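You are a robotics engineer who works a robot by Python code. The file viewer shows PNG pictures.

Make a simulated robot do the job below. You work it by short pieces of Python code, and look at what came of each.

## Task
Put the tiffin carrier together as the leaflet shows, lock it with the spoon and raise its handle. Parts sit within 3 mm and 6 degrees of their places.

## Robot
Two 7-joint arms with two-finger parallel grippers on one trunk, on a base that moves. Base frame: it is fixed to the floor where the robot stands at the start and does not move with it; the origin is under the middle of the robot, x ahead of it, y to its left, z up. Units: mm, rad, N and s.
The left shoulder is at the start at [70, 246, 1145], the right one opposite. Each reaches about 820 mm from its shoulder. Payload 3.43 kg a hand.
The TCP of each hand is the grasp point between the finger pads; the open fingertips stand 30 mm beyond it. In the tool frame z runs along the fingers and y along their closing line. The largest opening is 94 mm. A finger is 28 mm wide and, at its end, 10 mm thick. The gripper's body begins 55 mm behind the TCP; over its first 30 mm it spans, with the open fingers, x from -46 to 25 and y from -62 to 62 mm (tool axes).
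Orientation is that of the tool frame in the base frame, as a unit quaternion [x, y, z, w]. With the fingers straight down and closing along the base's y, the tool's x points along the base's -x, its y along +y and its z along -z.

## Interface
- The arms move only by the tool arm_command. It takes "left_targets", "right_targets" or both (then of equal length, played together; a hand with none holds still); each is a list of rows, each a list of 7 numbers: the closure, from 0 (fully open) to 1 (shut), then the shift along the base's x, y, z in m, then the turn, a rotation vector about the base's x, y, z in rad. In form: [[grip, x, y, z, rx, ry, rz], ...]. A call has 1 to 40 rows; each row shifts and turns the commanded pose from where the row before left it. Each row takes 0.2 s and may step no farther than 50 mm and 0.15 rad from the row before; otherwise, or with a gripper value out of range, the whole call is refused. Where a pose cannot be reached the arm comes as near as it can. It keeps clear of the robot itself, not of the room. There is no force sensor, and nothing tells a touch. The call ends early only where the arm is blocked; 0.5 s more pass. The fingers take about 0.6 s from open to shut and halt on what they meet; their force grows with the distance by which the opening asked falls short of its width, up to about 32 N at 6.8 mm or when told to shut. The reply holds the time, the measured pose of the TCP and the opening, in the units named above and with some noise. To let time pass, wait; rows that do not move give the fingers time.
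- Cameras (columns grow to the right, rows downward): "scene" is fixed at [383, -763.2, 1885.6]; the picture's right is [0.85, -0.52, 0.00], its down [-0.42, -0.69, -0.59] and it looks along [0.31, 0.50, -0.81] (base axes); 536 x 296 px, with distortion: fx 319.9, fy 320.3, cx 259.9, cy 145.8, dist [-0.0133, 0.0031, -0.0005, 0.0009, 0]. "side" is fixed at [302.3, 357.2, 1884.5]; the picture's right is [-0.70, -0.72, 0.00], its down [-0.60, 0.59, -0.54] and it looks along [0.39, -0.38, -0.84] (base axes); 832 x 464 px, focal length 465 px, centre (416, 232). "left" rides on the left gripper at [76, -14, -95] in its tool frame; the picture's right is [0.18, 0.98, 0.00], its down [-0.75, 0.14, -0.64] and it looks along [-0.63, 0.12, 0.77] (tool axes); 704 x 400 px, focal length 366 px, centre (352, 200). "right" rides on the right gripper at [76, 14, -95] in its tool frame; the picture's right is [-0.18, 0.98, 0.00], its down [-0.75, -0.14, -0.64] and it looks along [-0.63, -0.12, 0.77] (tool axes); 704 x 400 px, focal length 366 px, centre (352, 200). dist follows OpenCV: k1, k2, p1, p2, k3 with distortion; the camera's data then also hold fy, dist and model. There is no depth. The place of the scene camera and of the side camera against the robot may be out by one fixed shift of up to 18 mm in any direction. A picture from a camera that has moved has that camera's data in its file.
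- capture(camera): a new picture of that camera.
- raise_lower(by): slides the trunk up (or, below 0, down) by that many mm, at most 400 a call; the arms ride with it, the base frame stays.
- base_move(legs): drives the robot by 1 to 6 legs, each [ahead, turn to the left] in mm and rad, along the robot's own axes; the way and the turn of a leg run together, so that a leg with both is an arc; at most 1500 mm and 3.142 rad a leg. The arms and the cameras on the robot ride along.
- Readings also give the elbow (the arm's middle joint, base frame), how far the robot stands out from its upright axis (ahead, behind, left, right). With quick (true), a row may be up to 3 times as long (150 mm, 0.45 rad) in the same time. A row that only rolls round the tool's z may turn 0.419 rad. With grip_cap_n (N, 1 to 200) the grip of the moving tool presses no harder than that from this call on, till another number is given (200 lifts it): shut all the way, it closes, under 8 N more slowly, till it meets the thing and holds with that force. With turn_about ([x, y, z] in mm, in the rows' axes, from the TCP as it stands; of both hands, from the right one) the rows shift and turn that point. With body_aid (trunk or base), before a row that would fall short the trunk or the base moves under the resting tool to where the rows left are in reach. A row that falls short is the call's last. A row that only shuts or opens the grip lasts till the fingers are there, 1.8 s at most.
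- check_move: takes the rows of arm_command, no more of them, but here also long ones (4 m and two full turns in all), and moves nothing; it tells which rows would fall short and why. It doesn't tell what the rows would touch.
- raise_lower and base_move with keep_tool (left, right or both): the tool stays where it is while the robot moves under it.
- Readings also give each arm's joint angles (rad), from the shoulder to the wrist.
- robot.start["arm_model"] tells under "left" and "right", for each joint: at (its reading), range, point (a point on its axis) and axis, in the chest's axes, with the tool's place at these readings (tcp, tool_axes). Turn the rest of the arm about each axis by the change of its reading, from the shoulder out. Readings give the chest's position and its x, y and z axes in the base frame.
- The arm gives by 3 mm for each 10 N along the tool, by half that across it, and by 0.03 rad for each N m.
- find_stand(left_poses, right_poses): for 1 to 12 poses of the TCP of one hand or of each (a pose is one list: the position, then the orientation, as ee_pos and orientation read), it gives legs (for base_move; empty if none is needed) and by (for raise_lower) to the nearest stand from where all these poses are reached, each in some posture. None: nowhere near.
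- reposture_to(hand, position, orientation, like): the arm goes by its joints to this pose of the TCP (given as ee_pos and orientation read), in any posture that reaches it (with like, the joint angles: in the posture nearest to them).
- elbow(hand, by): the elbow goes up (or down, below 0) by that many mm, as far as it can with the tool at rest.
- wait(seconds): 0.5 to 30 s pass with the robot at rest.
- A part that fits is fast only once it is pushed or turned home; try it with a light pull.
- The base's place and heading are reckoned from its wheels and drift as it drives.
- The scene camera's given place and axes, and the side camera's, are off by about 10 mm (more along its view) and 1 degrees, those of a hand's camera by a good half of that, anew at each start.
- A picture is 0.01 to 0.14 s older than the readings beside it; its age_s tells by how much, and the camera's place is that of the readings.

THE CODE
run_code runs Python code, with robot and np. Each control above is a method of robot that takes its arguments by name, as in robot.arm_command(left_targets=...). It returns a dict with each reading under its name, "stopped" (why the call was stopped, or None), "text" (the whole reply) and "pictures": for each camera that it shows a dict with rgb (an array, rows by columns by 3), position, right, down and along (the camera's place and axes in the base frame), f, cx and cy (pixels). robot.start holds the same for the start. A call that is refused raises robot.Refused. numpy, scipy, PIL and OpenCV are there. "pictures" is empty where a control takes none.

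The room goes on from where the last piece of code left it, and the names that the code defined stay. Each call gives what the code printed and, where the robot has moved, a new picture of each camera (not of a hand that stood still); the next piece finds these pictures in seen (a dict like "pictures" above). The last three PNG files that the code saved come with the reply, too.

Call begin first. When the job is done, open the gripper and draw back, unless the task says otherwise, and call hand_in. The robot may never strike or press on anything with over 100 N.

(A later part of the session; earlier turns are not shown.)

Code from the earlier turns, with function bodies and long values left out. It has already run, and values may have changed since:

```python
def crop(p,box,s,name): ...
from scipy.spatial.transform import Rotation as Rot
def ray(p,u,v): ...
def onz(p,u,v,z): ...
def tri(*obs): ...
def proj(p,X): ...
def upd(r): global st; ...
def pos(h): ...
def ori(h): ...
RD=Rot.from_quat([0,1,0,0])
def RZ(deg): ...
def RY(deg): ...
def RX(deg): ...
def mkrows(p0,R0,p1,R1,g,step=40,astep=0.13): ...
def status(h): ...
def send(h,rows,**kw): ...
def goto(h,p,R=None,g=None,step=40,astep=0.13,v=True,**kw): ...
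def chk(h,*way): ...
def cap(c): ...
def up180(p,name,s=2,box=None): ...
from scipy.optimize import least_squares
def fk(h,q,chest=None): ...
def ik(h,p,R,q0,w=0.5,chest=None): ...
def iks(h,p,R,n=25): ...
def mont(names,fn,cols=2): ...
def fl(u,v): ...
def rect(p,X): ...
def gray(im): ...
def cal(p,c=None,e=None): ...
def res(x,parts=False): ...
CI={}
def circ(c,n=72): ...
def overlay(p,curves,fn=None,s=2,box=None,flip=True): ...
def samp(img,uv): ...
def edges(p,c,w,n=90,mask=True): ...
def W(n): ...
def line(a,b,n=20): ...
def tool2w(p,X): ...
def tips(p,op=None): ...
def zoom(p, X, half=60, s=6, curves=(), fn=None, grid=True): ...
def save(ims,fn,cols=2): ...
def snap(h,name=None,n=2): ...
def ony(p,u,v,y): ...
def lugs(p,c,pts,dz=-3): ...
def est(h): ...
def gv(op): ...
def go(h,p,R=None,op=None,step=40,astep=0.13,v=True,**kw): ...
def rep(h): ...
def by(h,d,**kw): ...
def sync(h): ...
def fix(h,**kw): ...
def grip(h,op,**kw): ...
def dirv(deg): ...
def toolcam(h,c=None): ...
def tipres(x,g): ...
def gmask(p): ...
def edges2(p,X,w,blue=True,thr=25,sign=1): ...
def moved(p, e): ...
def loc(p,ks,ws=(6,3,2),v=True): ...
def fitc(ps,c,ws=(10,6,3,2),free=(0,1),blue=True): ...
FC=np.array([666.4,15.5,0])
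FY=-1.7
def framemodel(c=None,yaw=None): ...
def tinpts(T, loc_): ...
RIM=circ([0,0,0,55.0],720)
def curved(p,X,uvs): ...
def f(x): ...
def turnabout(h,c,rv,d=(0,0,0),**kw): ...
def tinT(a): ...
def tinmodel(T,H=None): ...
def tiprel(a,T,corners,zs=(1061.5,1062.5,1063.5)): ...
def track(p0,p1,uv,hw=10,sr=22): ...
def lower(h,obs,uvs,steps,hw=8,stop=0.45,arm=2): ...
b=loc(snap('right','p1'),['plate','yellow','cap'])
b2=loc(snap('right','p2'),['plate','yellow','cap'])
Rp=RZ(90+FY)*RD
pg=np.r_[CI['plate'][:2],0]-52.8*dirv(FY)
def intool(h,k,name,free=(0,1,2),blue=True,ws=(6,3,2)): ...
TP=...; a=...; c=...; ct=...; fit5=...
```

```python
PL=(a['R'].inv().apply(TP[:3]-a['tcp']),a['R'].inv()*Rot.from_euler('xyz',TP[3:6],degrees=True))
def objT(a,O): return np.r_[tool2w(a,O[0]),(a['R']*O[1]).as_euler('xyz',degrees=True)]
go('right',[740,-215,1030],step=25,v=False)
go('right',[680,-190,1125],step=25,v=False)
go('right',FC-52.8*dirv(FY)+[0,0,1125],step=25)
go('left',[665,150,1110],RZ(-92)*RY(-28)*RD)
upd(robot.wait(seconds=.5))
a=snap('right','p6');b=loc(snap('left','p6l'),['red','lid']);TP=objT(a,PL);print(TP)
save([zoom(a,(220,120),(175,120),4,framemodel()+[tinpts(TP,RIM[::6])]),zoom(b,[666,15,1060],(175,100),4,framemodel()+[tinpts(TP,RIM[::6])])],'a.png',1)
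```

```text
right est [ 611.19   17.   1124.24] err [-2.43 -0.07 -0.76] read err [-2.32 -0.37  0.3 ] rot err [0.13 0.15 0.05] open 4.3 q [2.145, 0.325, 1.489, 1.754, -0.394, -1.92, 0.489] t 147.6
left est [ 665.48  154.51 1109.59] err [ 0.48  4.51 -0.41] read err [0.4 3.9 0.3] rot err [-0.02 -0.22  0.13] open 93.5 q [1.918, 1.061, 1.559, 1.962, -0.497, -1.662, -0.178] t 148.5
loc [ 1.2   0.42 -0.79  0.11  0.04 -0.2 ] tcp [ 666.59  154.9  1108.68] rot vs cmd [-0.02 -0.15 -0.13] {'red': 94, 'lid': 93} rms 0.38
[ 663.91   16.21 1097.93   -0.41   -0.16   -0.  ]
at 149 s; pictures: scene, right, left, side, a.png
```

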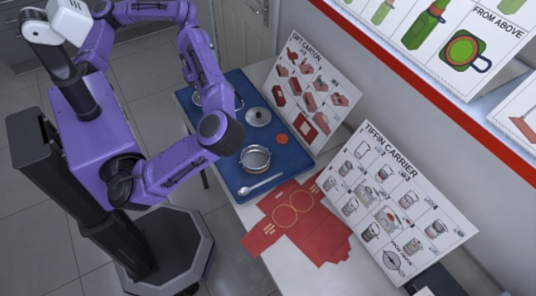

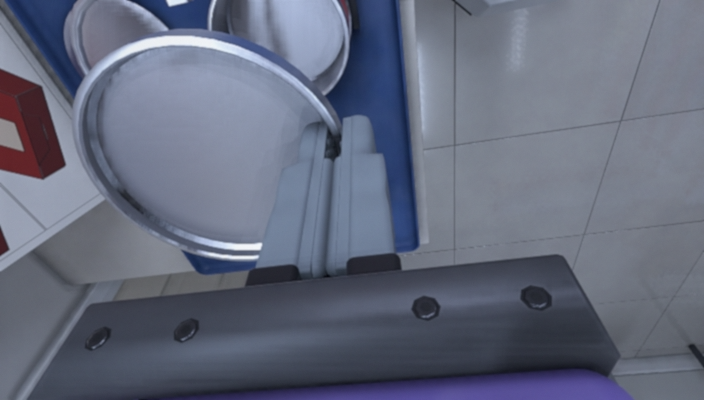

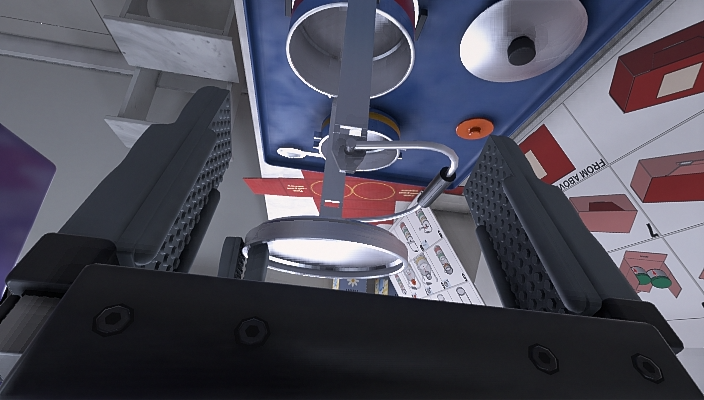

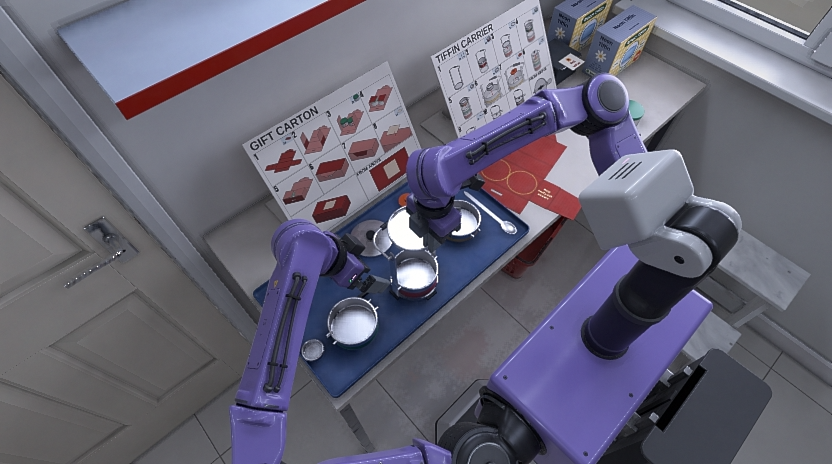

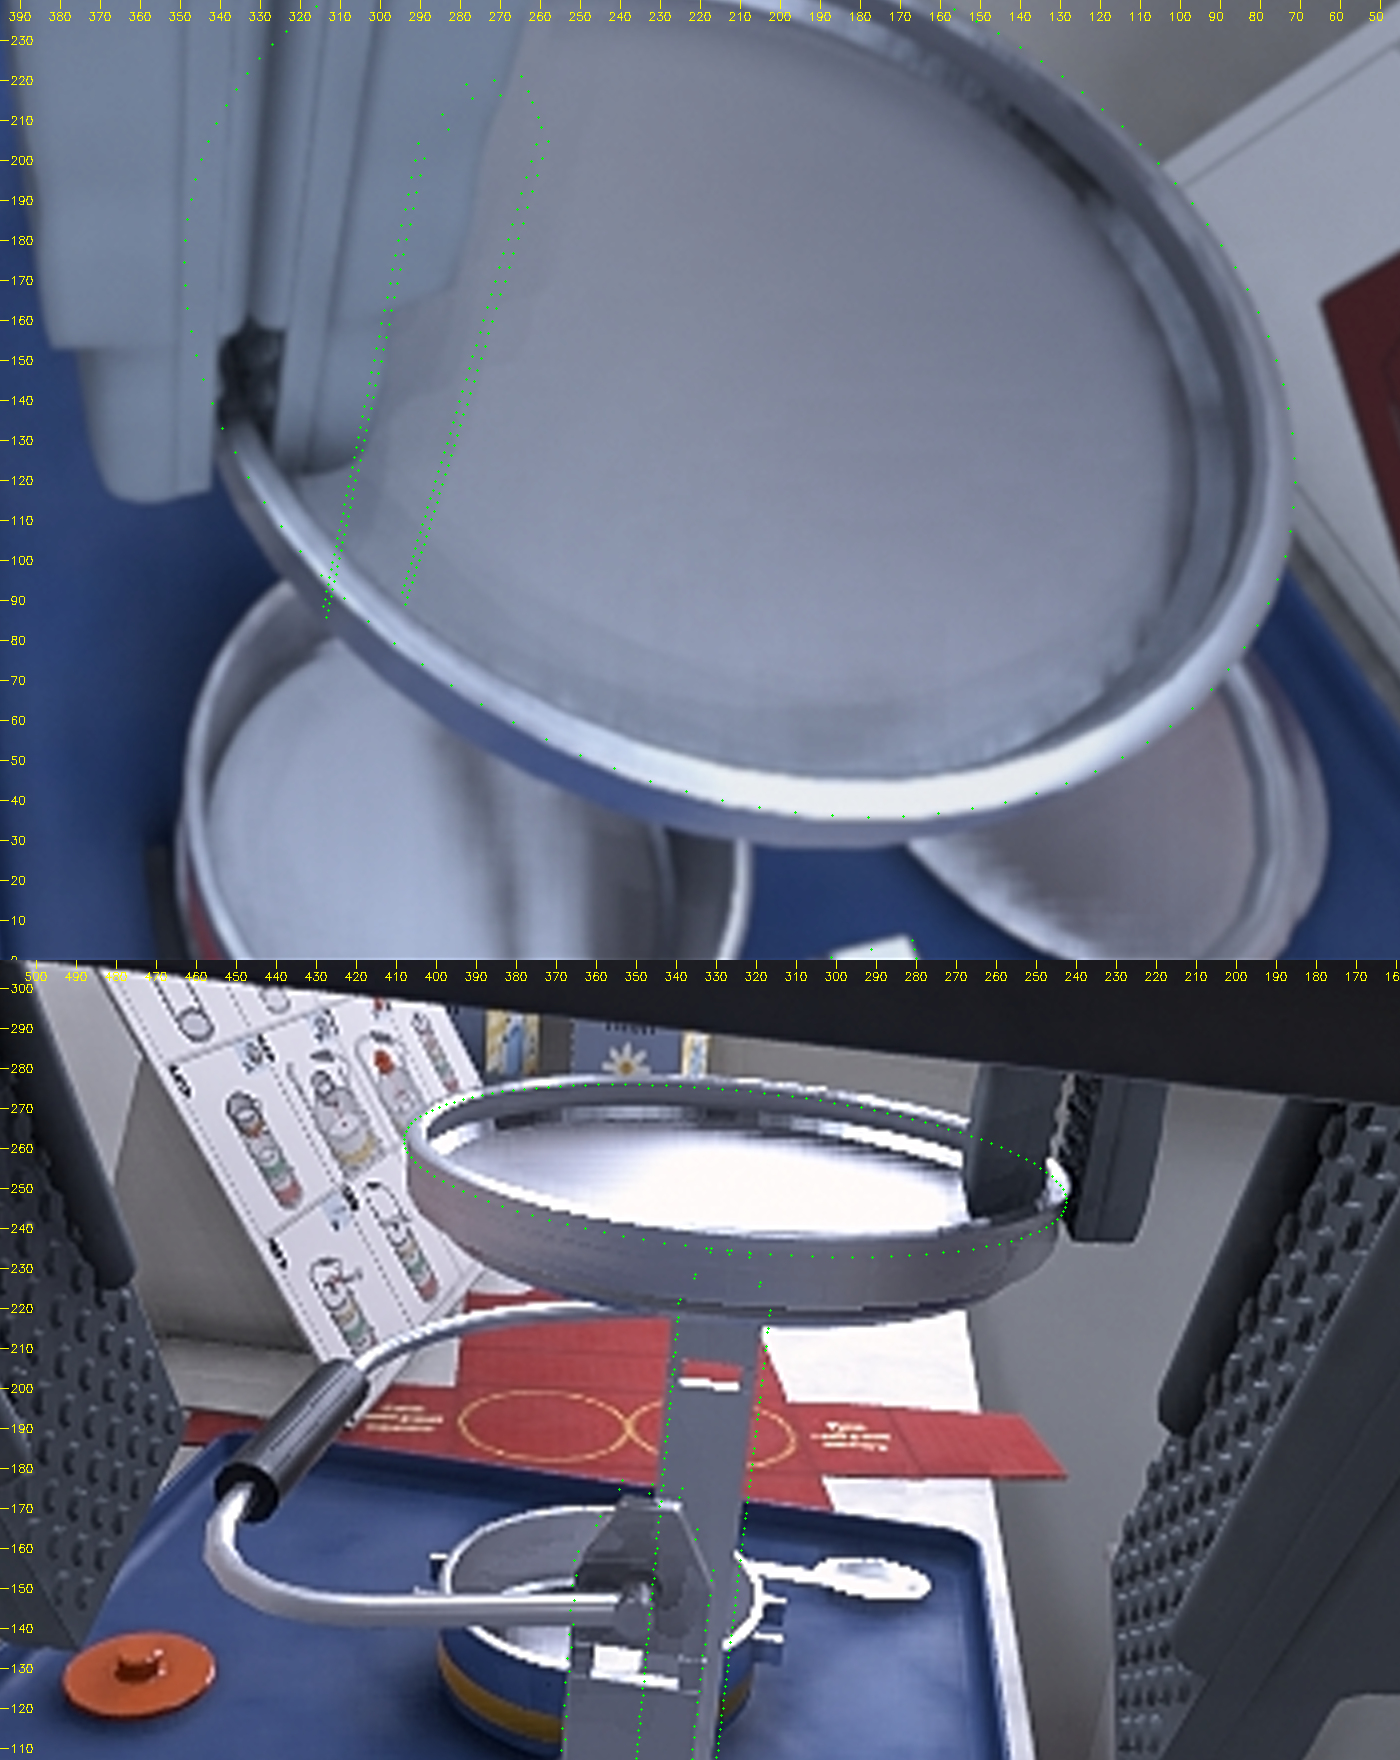

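```python
by('right',[2.4,-0.7,-18],step=8)
a=snap('right','p7');b=loc(snap('left','p7l'),['red','lid']);TP=objT(a,PL);print(TP)
save([zoom(a,(170,40),(70,40),10,framemodel()+[tinpts(TP,RIM[::6])]),zoom(b,[666,15,1060],(140,70),5,framemodel()+[tinpts(TP,RIM[::6])])],'a.png',1)
```

```text
right est [ 612.45   16.92 1108.23] err [-3.57  0.55  1.23] read err [-4.02 -0.27  1.5 ] rot err [0.1  0.17 0.11] open 4.3 q [2.115, 0.33, 1.471, 1.778, -0.449, -1.878, 0.476] t 150.1
loc [ 1.21  0.5  -0.79  0.12  0.03 -0.23] tcp [ 666.61  154.9  1108.65] rot vs cmd [ 0.01 -0.16 -0.15] {'red': 94, 'lid': 93} rms 0.36
[ 665.4    16.05 1082.24   -0.45   -0.12    0.1 ]
at 150 s; pictures: scene, right, side, a.png
```

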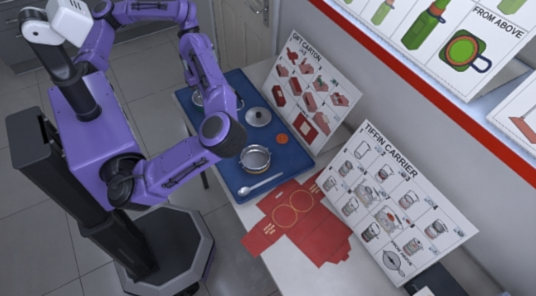

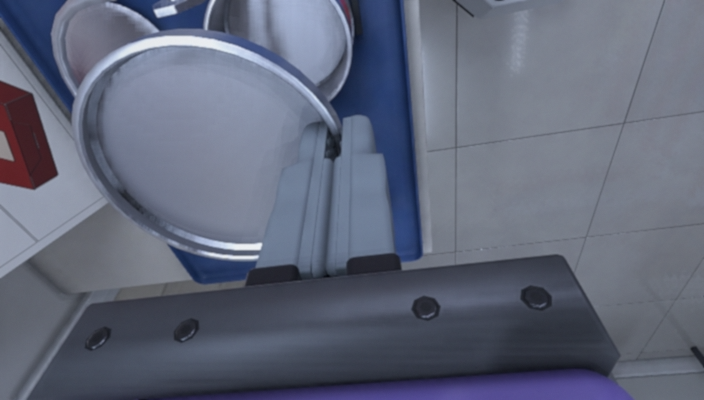

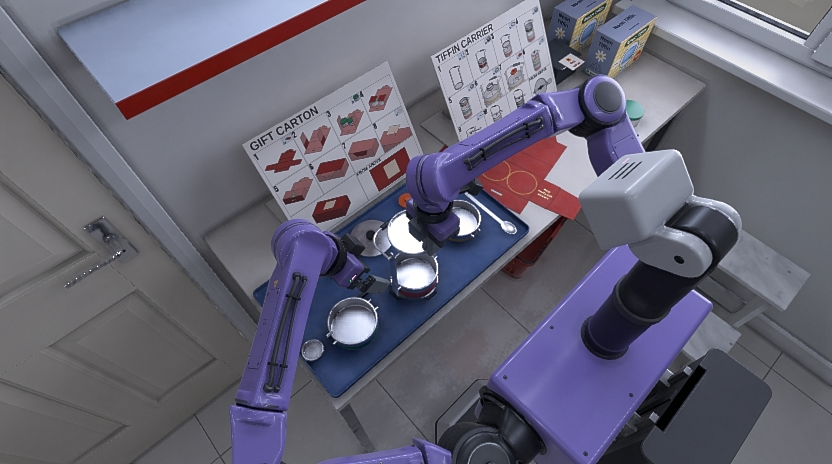

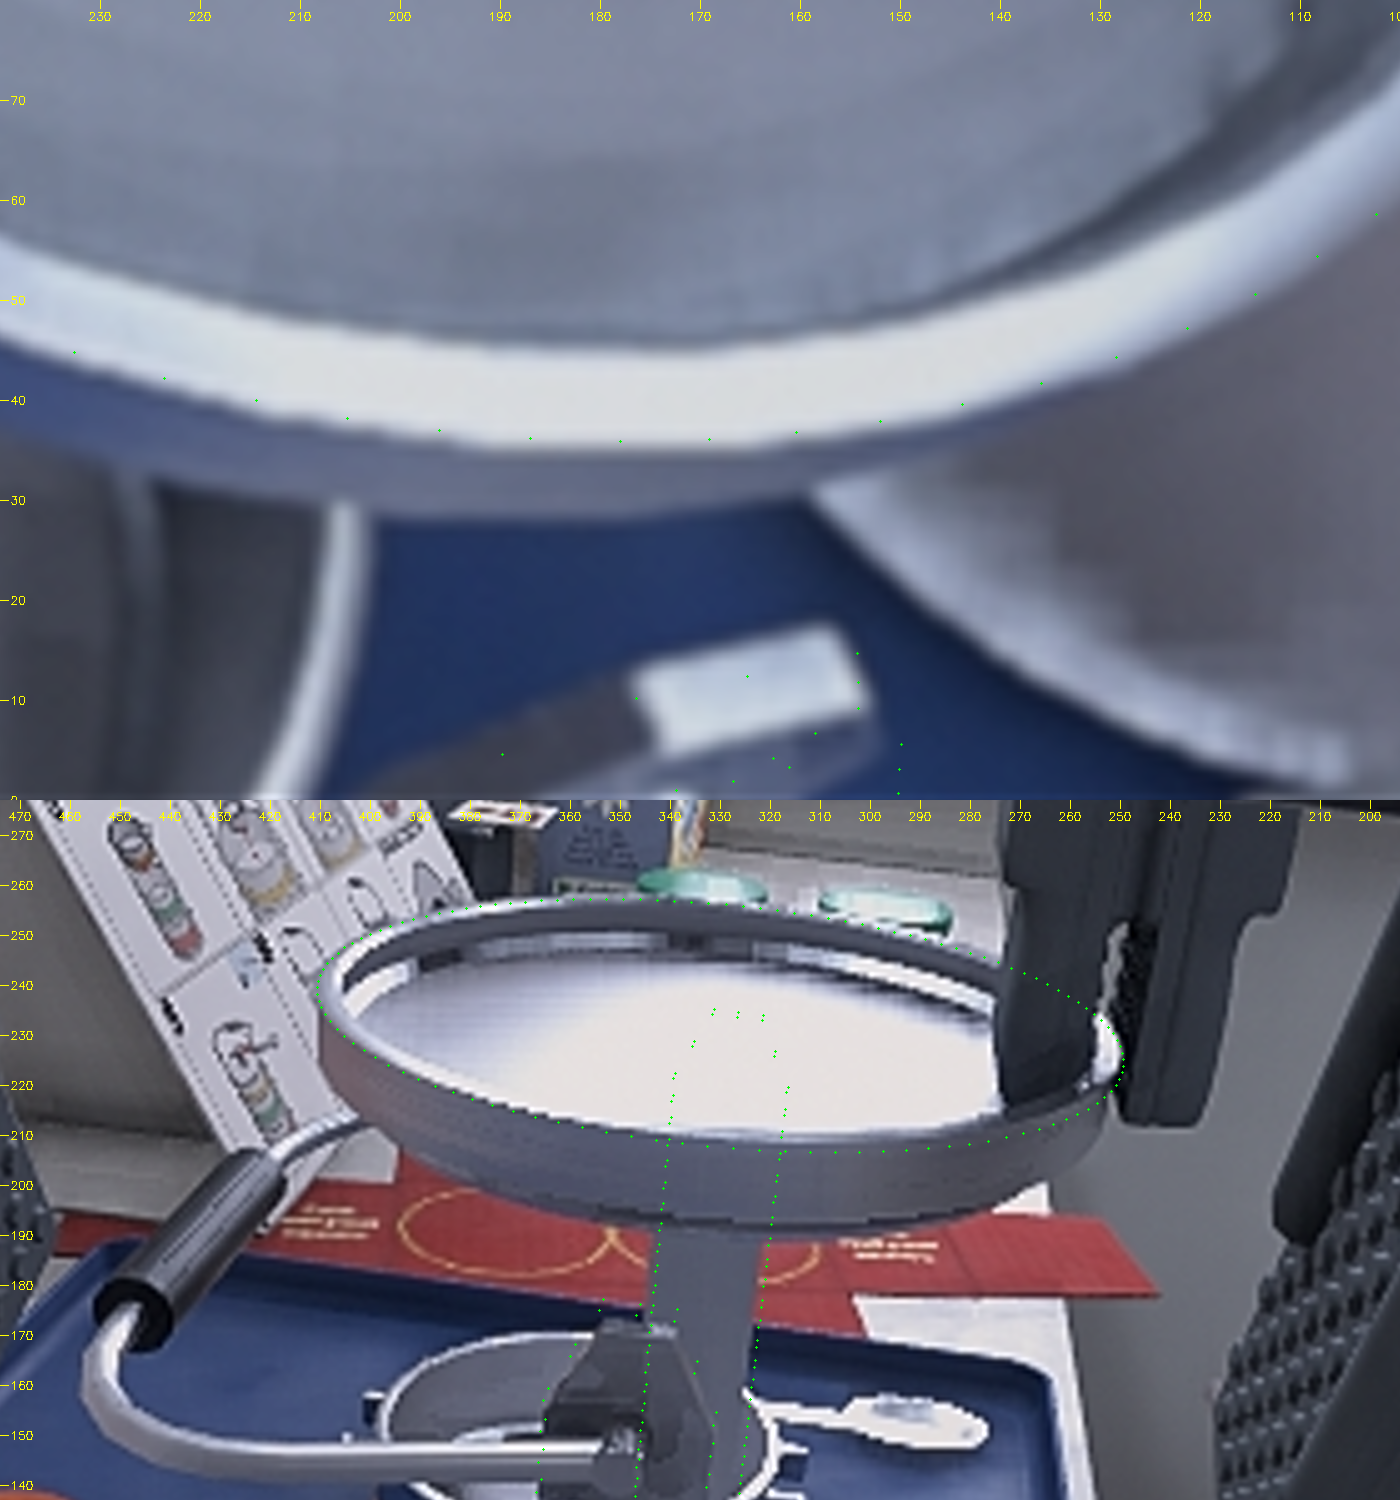

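```python
by('right',[0.8,0.2,-40],step=8,v=False)
a=snap('right','p8');print(objT(a,PL))
by('right',[0,0,-95],step=15)
go('left',[665,150,1010],RZ(-92)*RY(-25)*RD)
upd(robot.wait(seconds=.5))
a=snap('right','p9');b=loc(snap('left','p9l'),['base','lid']);TP=objT(a,PL);print(TP)
save([zoom(a,(220,100),(140,100),5,[circ(CI['red']),tinpts(TP,RIM[::6])]),zoom(b,[666,15,925],(140,70),5,[circ(CI['red']),tinpts(TP,RIM[::6])])],'a.png',1)
```

```text
[ 666.06   15.79 1042.06   -0.37   -0.13   -0.01]
right est [613.18  17.69 972.13] err [-3.64  1.13  0.13] read err [-3.72  1.13  1.  ] rot err [0.04 0.23 0.05] open 4.3 q [1.874, 0.323, 1.349, 1.892, -0.84, -1.634, 0.461] t 153.9
left est [ 665.23  154.34 1010.24] err [0.23 4.34 0.24] read err [-0.3  3.4  1.4] rot err [-0.02 -0.18 -0.04] open 93.5 q [1.791, 1.086, 1.44, 2.047, -0.756, -1.464, -0.276] t 155.0
loc [ 0.05 -0.43 -0.24 -0.02  0.03  0.07] tcp [ 665.34  154.44 1009.35] rot vs cmd [ 0.01 -0.15  0.03] {'base': 30, 'lid': 76} rms 0.31
[665.84  16.34 945.71  -0.55  -0.04   0.01]
at 156 s; pictures: scene, right, left, side, a.png
```

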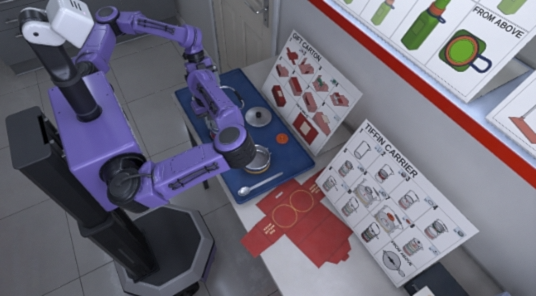

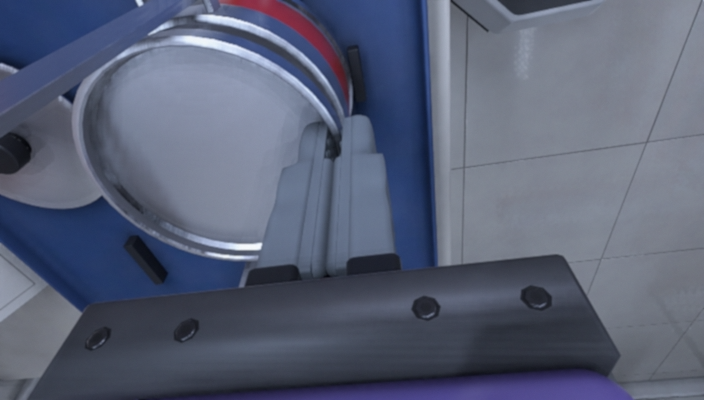

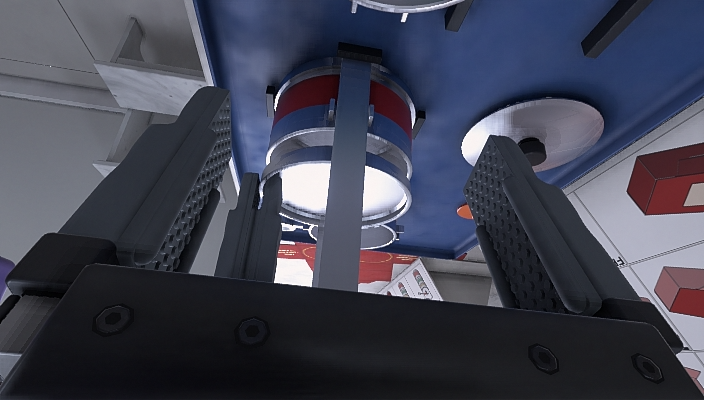

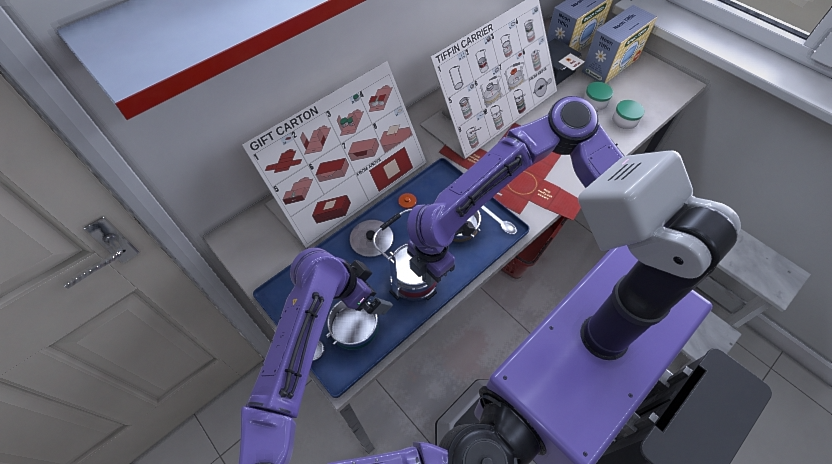

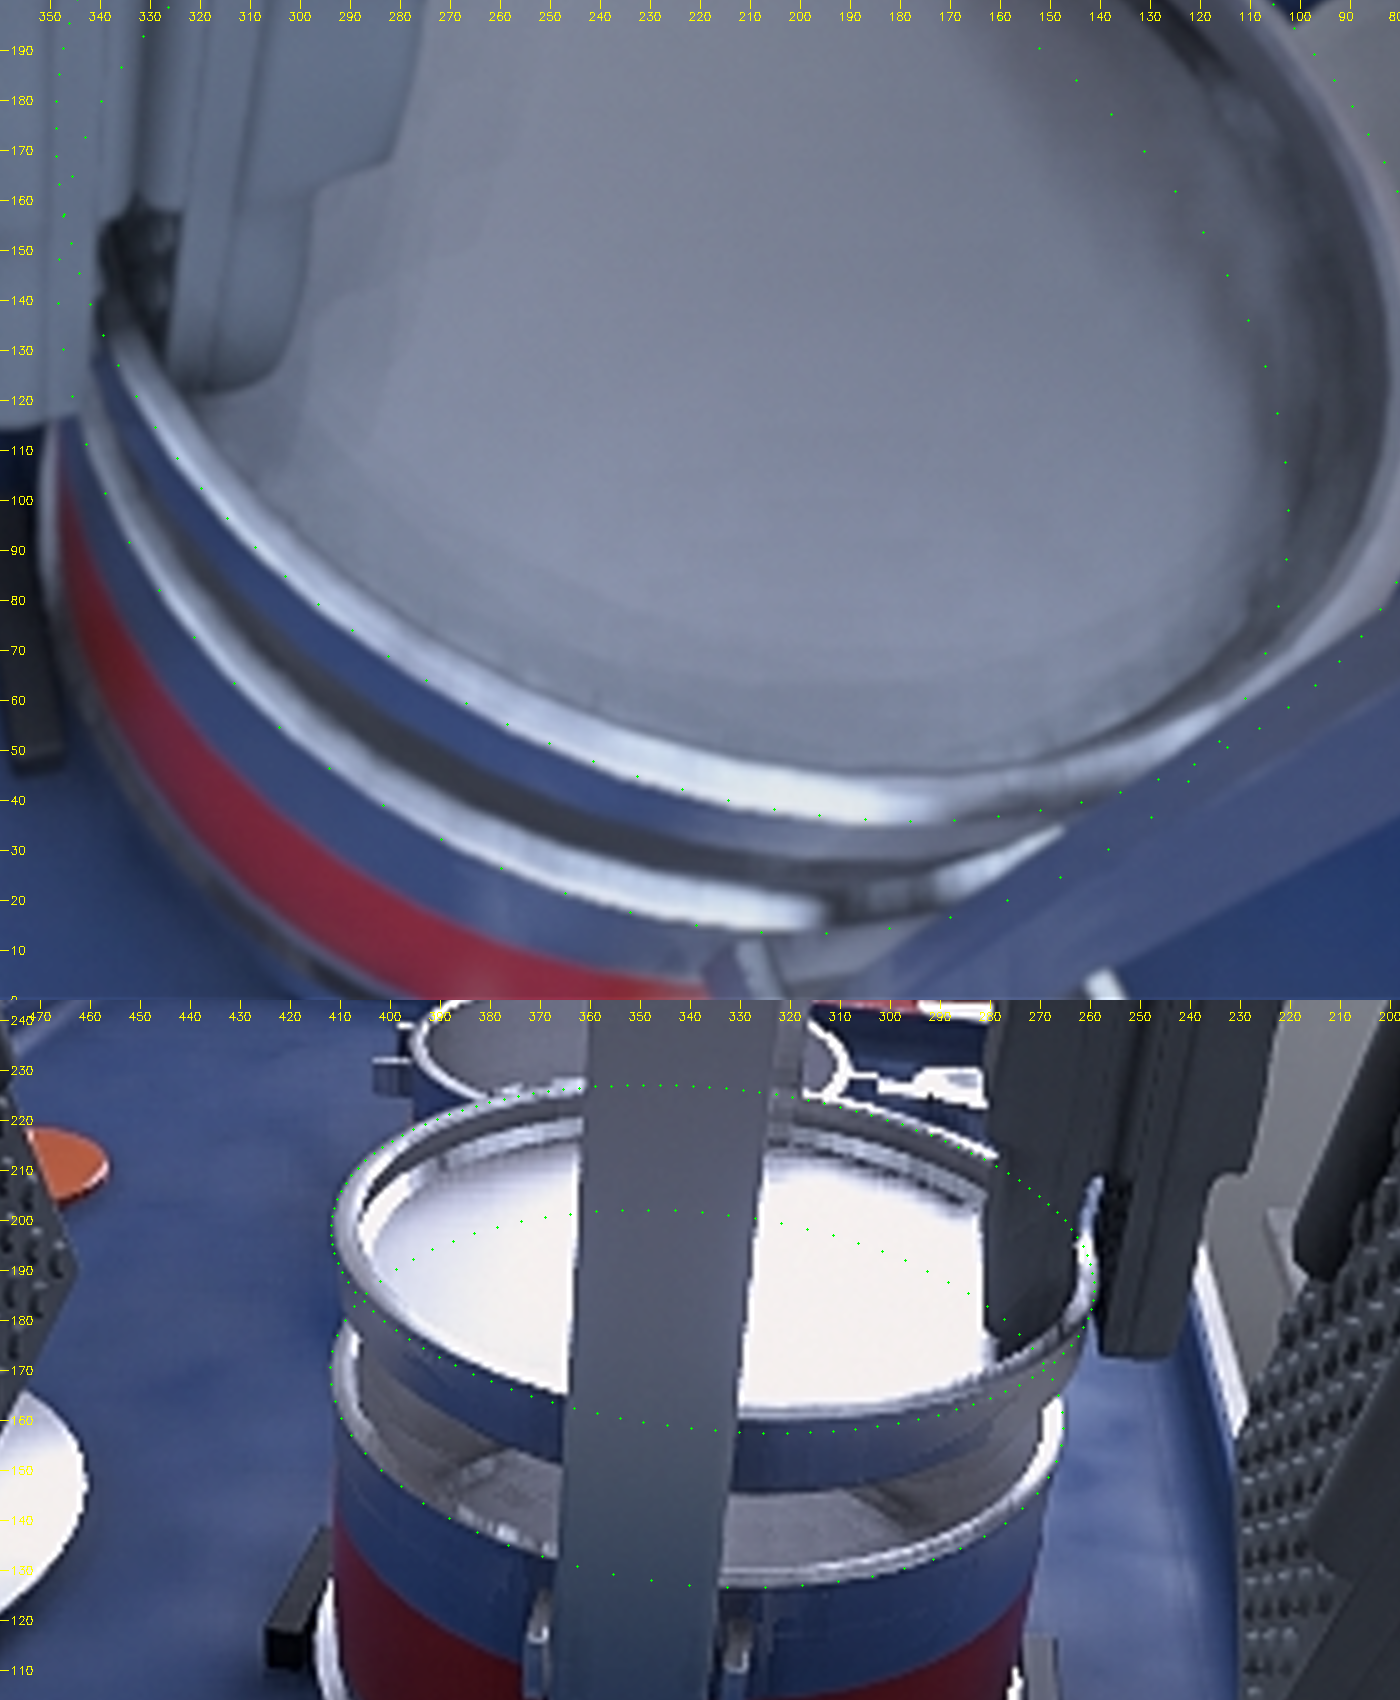

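```python
by('right',[0.3,-0.9,-3],v=False)
b=lower('right','left',[(385,168),(252,175)],[4,2,2,1.5,1.5,1.5,1.5],hw=8)
a=snap('right','p10');print(objT(a,PL))
zoom(b,[666,15,925],(140,70),5,fn='a.png');
```

```text
4 cmd z 965.0 read z 965.9 [[-0.5, -6.2], [0.7, -5.1]] rate [1.54 1.27]
6 cmd z 963.0 read z 965.1 [[1.7, -6.9], [2.3, -6.4]] rate [0.34 0.68]
8 cmd z 961.0 read z 962.2 [[0.8, -10.9], [3.7, -9.3]] rate [2.03 1.44]
9.5 cmd z 959.5 read z 960.7 [[-0.3, -13.9], [3.8, -12.0]] rate [1.96 1.77]
11.0 cmd z 958.0 read z 958.3 [[1.1, -14.0], [4.2, -13.1]] rate [0.1  0.77]
contact
[667.74  14.88 932.13  -0.47  -0.22   0.08]
at 159 s; pictures: scene, right, side, a.png
```

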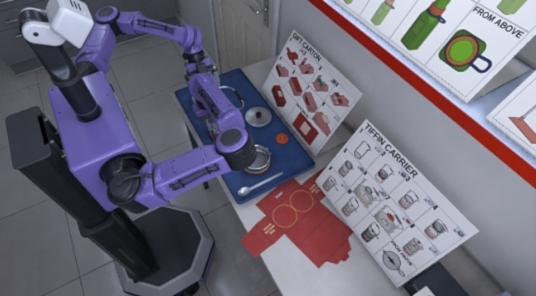

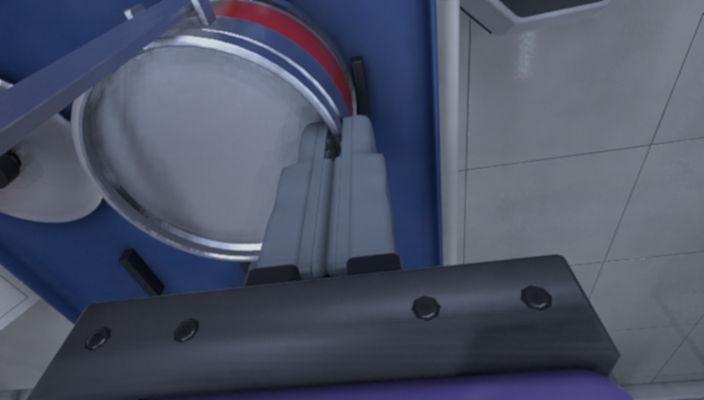

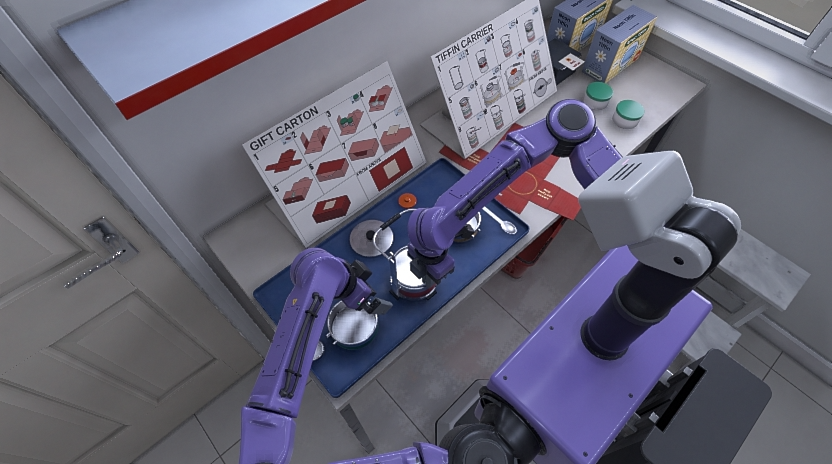

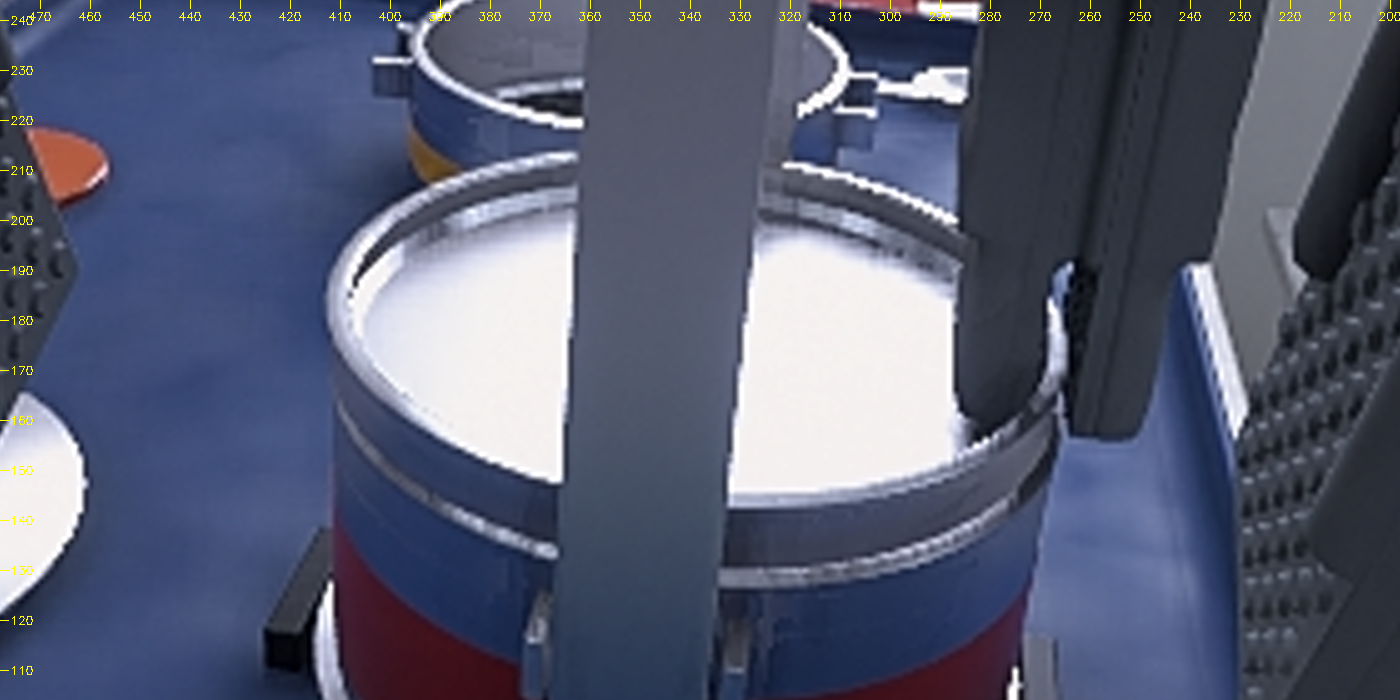

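```python
grip('right',16)
by('right',[0,0,70],step=15,v=False)
upd(robot.wait(seconds=.5))
b=loc(snap('left','p11l'),['base','lid']);a=snap('right','p11')
TP=fit5(b,[666.3,15.3,932,0,0,0],ws=(3,2),blue=False)
c=fitc([b],[666.3,15.3,932,55.3],ws=(3,2),free=(0,1,2),blue=False)
save([zoom(a,(260,70),(140,70),5,[circ(CI['red'])]),zoom(b,[666,15,925],(140,70),5,[circ(c)])],'a.png',1)
by('right',[0,0,100],step=30)
```

```text
right opening 16.2
loc [ 0.08 -0.47 -0.24 -0.02  0.04  0.05] tcp [ 665.26  154.51 1008.94] rot vs cmd [ 0.02 -0.15  0.01] {'base': 28, 'lid': 76} rms 0.31
fit5 [667.18  11.64 931.89  -0.68   0.27   0.  ] 100 0.27 in tool [-96.82   6.68 130.13]
fit [667.05  12.91 932.49  55.3 ] [101] 0.43
right est [ 615.06   16.96 1127.35] err [-2.06  1.3  -0.65] read err [-2.22  0.73 -0.4 ] rot err [0.25 0.08 0.08] open 16.2 q [2.159, 0.319, 1.475, 1.738, -0.389, -1.911, 0.468] t 164.0
at 164 s; pictures: scene, right, side, a.png
```

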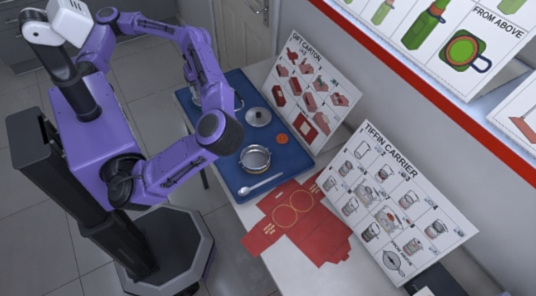

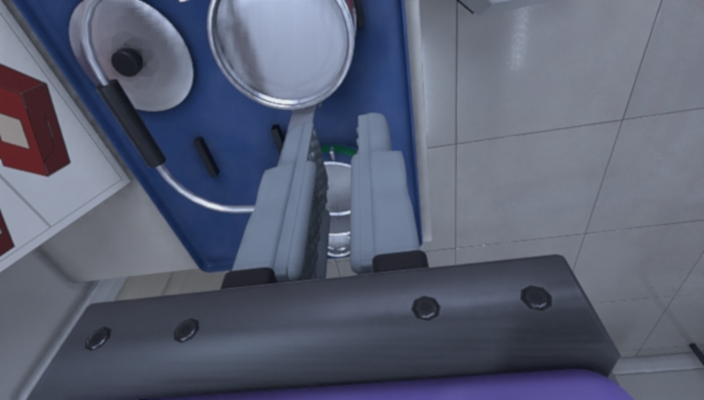

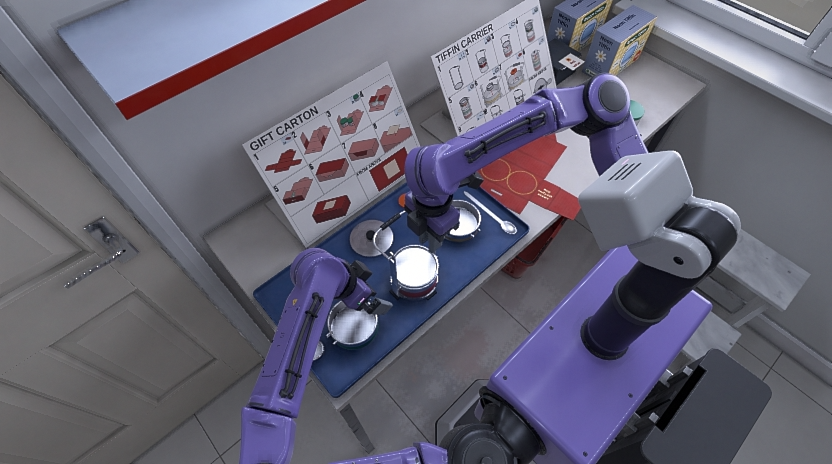

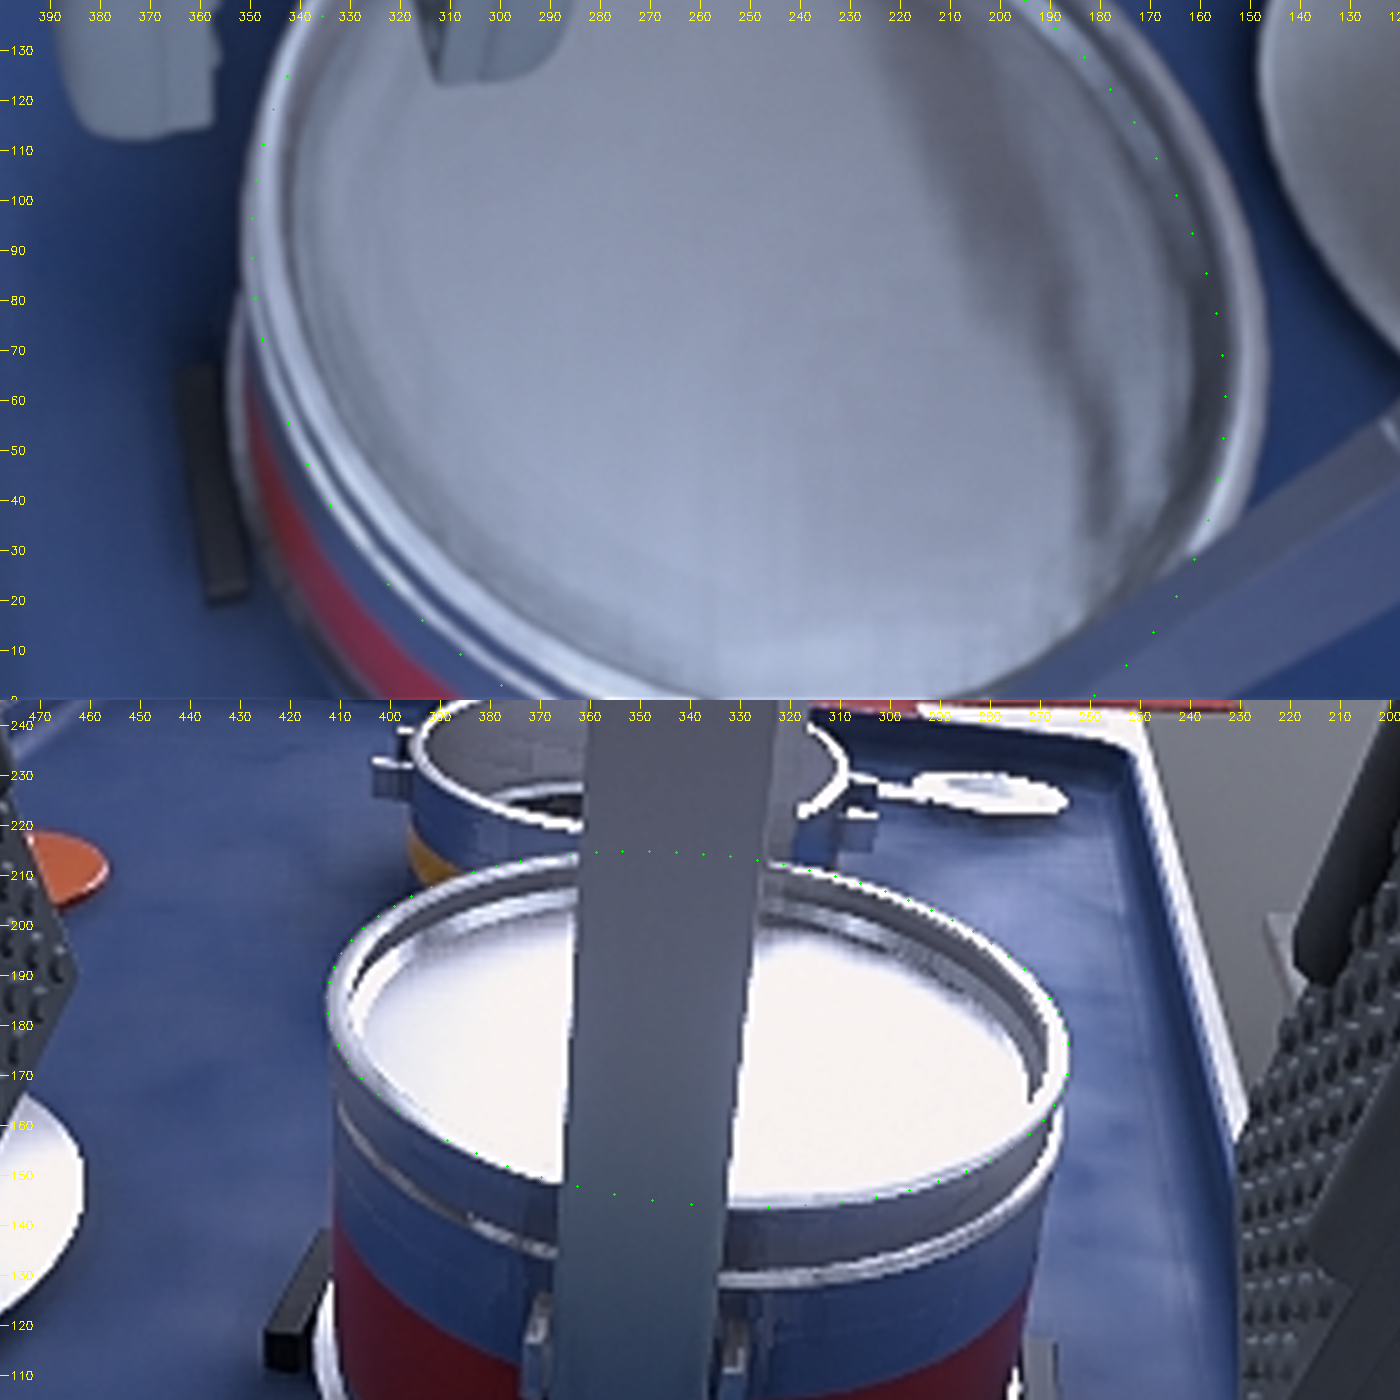

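```python
go('right',[620,-120,1130],op=94,v=False);sync('right')
go('right',[665,-130,1040],RZ(88)*RY(-22)*RD)
upd(robot.wait(seconds=.5))
b2=loc(snap('right','p12'),['base','lid'])
c=fitc([b,b2],[666.3,15.3,932,55.2],ws=(3,2),free=(0,1,2),blue=False);CI['plate']=c.copy()
zoom(b2,[666,15,925],(140,70),5,[circ(c)],fn='b.png')
sync('left')
yaw=-1.1;pg=np.r_[CI['green'][:2],0]-52.8*dirv(yaw)
go('left',pg+[0,0,1000],RZ(-90+yaw)*RD,op=18)
go('left',pg+[0,0,945],step=20)
a,c,ct=intool('left','green','g10')
zoom(a,(450,140),(230,140),3,[circ(c,120)]+tips(a),fn='a.png');
```

```text
right est [ 665.88 -132.48 1041.06] err [ 0.88 -2.48  1.06] read err [ 0.9 -3.   0.8] rot err [-0.13 -0.05  0.06] open 94.2 q [1.777, 1.011, 1.553, 2.037, -0.749, -1.583, -0.049] t 166.6
loc [ 0.88 -1.79 -2.03 -0.08 -0.13  0.16] tcp [ 666.76 -134.12 1038.94] rot vs cmd [-0.11 -0.22  0.16] {'base': 37, 'lid': 86} rms 0.22
fit [667.04  13.78 932.95  55.2 ] [101, 102] 0.42
left est [620.26 200.39 999.86] err [ 0.69  0.19 -0.14] read err [-0.08 -2.1   1.6 ] rot err [-0.07  0.14 -0.07] open 17.8 q [1.936, 1.068, 1.33, 2.213, -0.792, -1.855, 0.115] t 168.5
left est [619.3  199.16 944.46] err [-0.27 -1.04 -0.54] read err [-0.98 -0.8   0.7 ] rot err [-0.01  0.24 -0.08] open 17.8 q [1.831, 1.066, 1.264, 2.227, -0.988, -1.724, 0.072] t 169.7
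fit [673.1  198.48 907.72  55.1 ] [71] 0.29
green in tool [ 0.54 53.65 35.98] world offset [ 53.5   -0.57 -36.2 ]
at 170 s; pictures: scene, right, left, side, b.png, a.png
```

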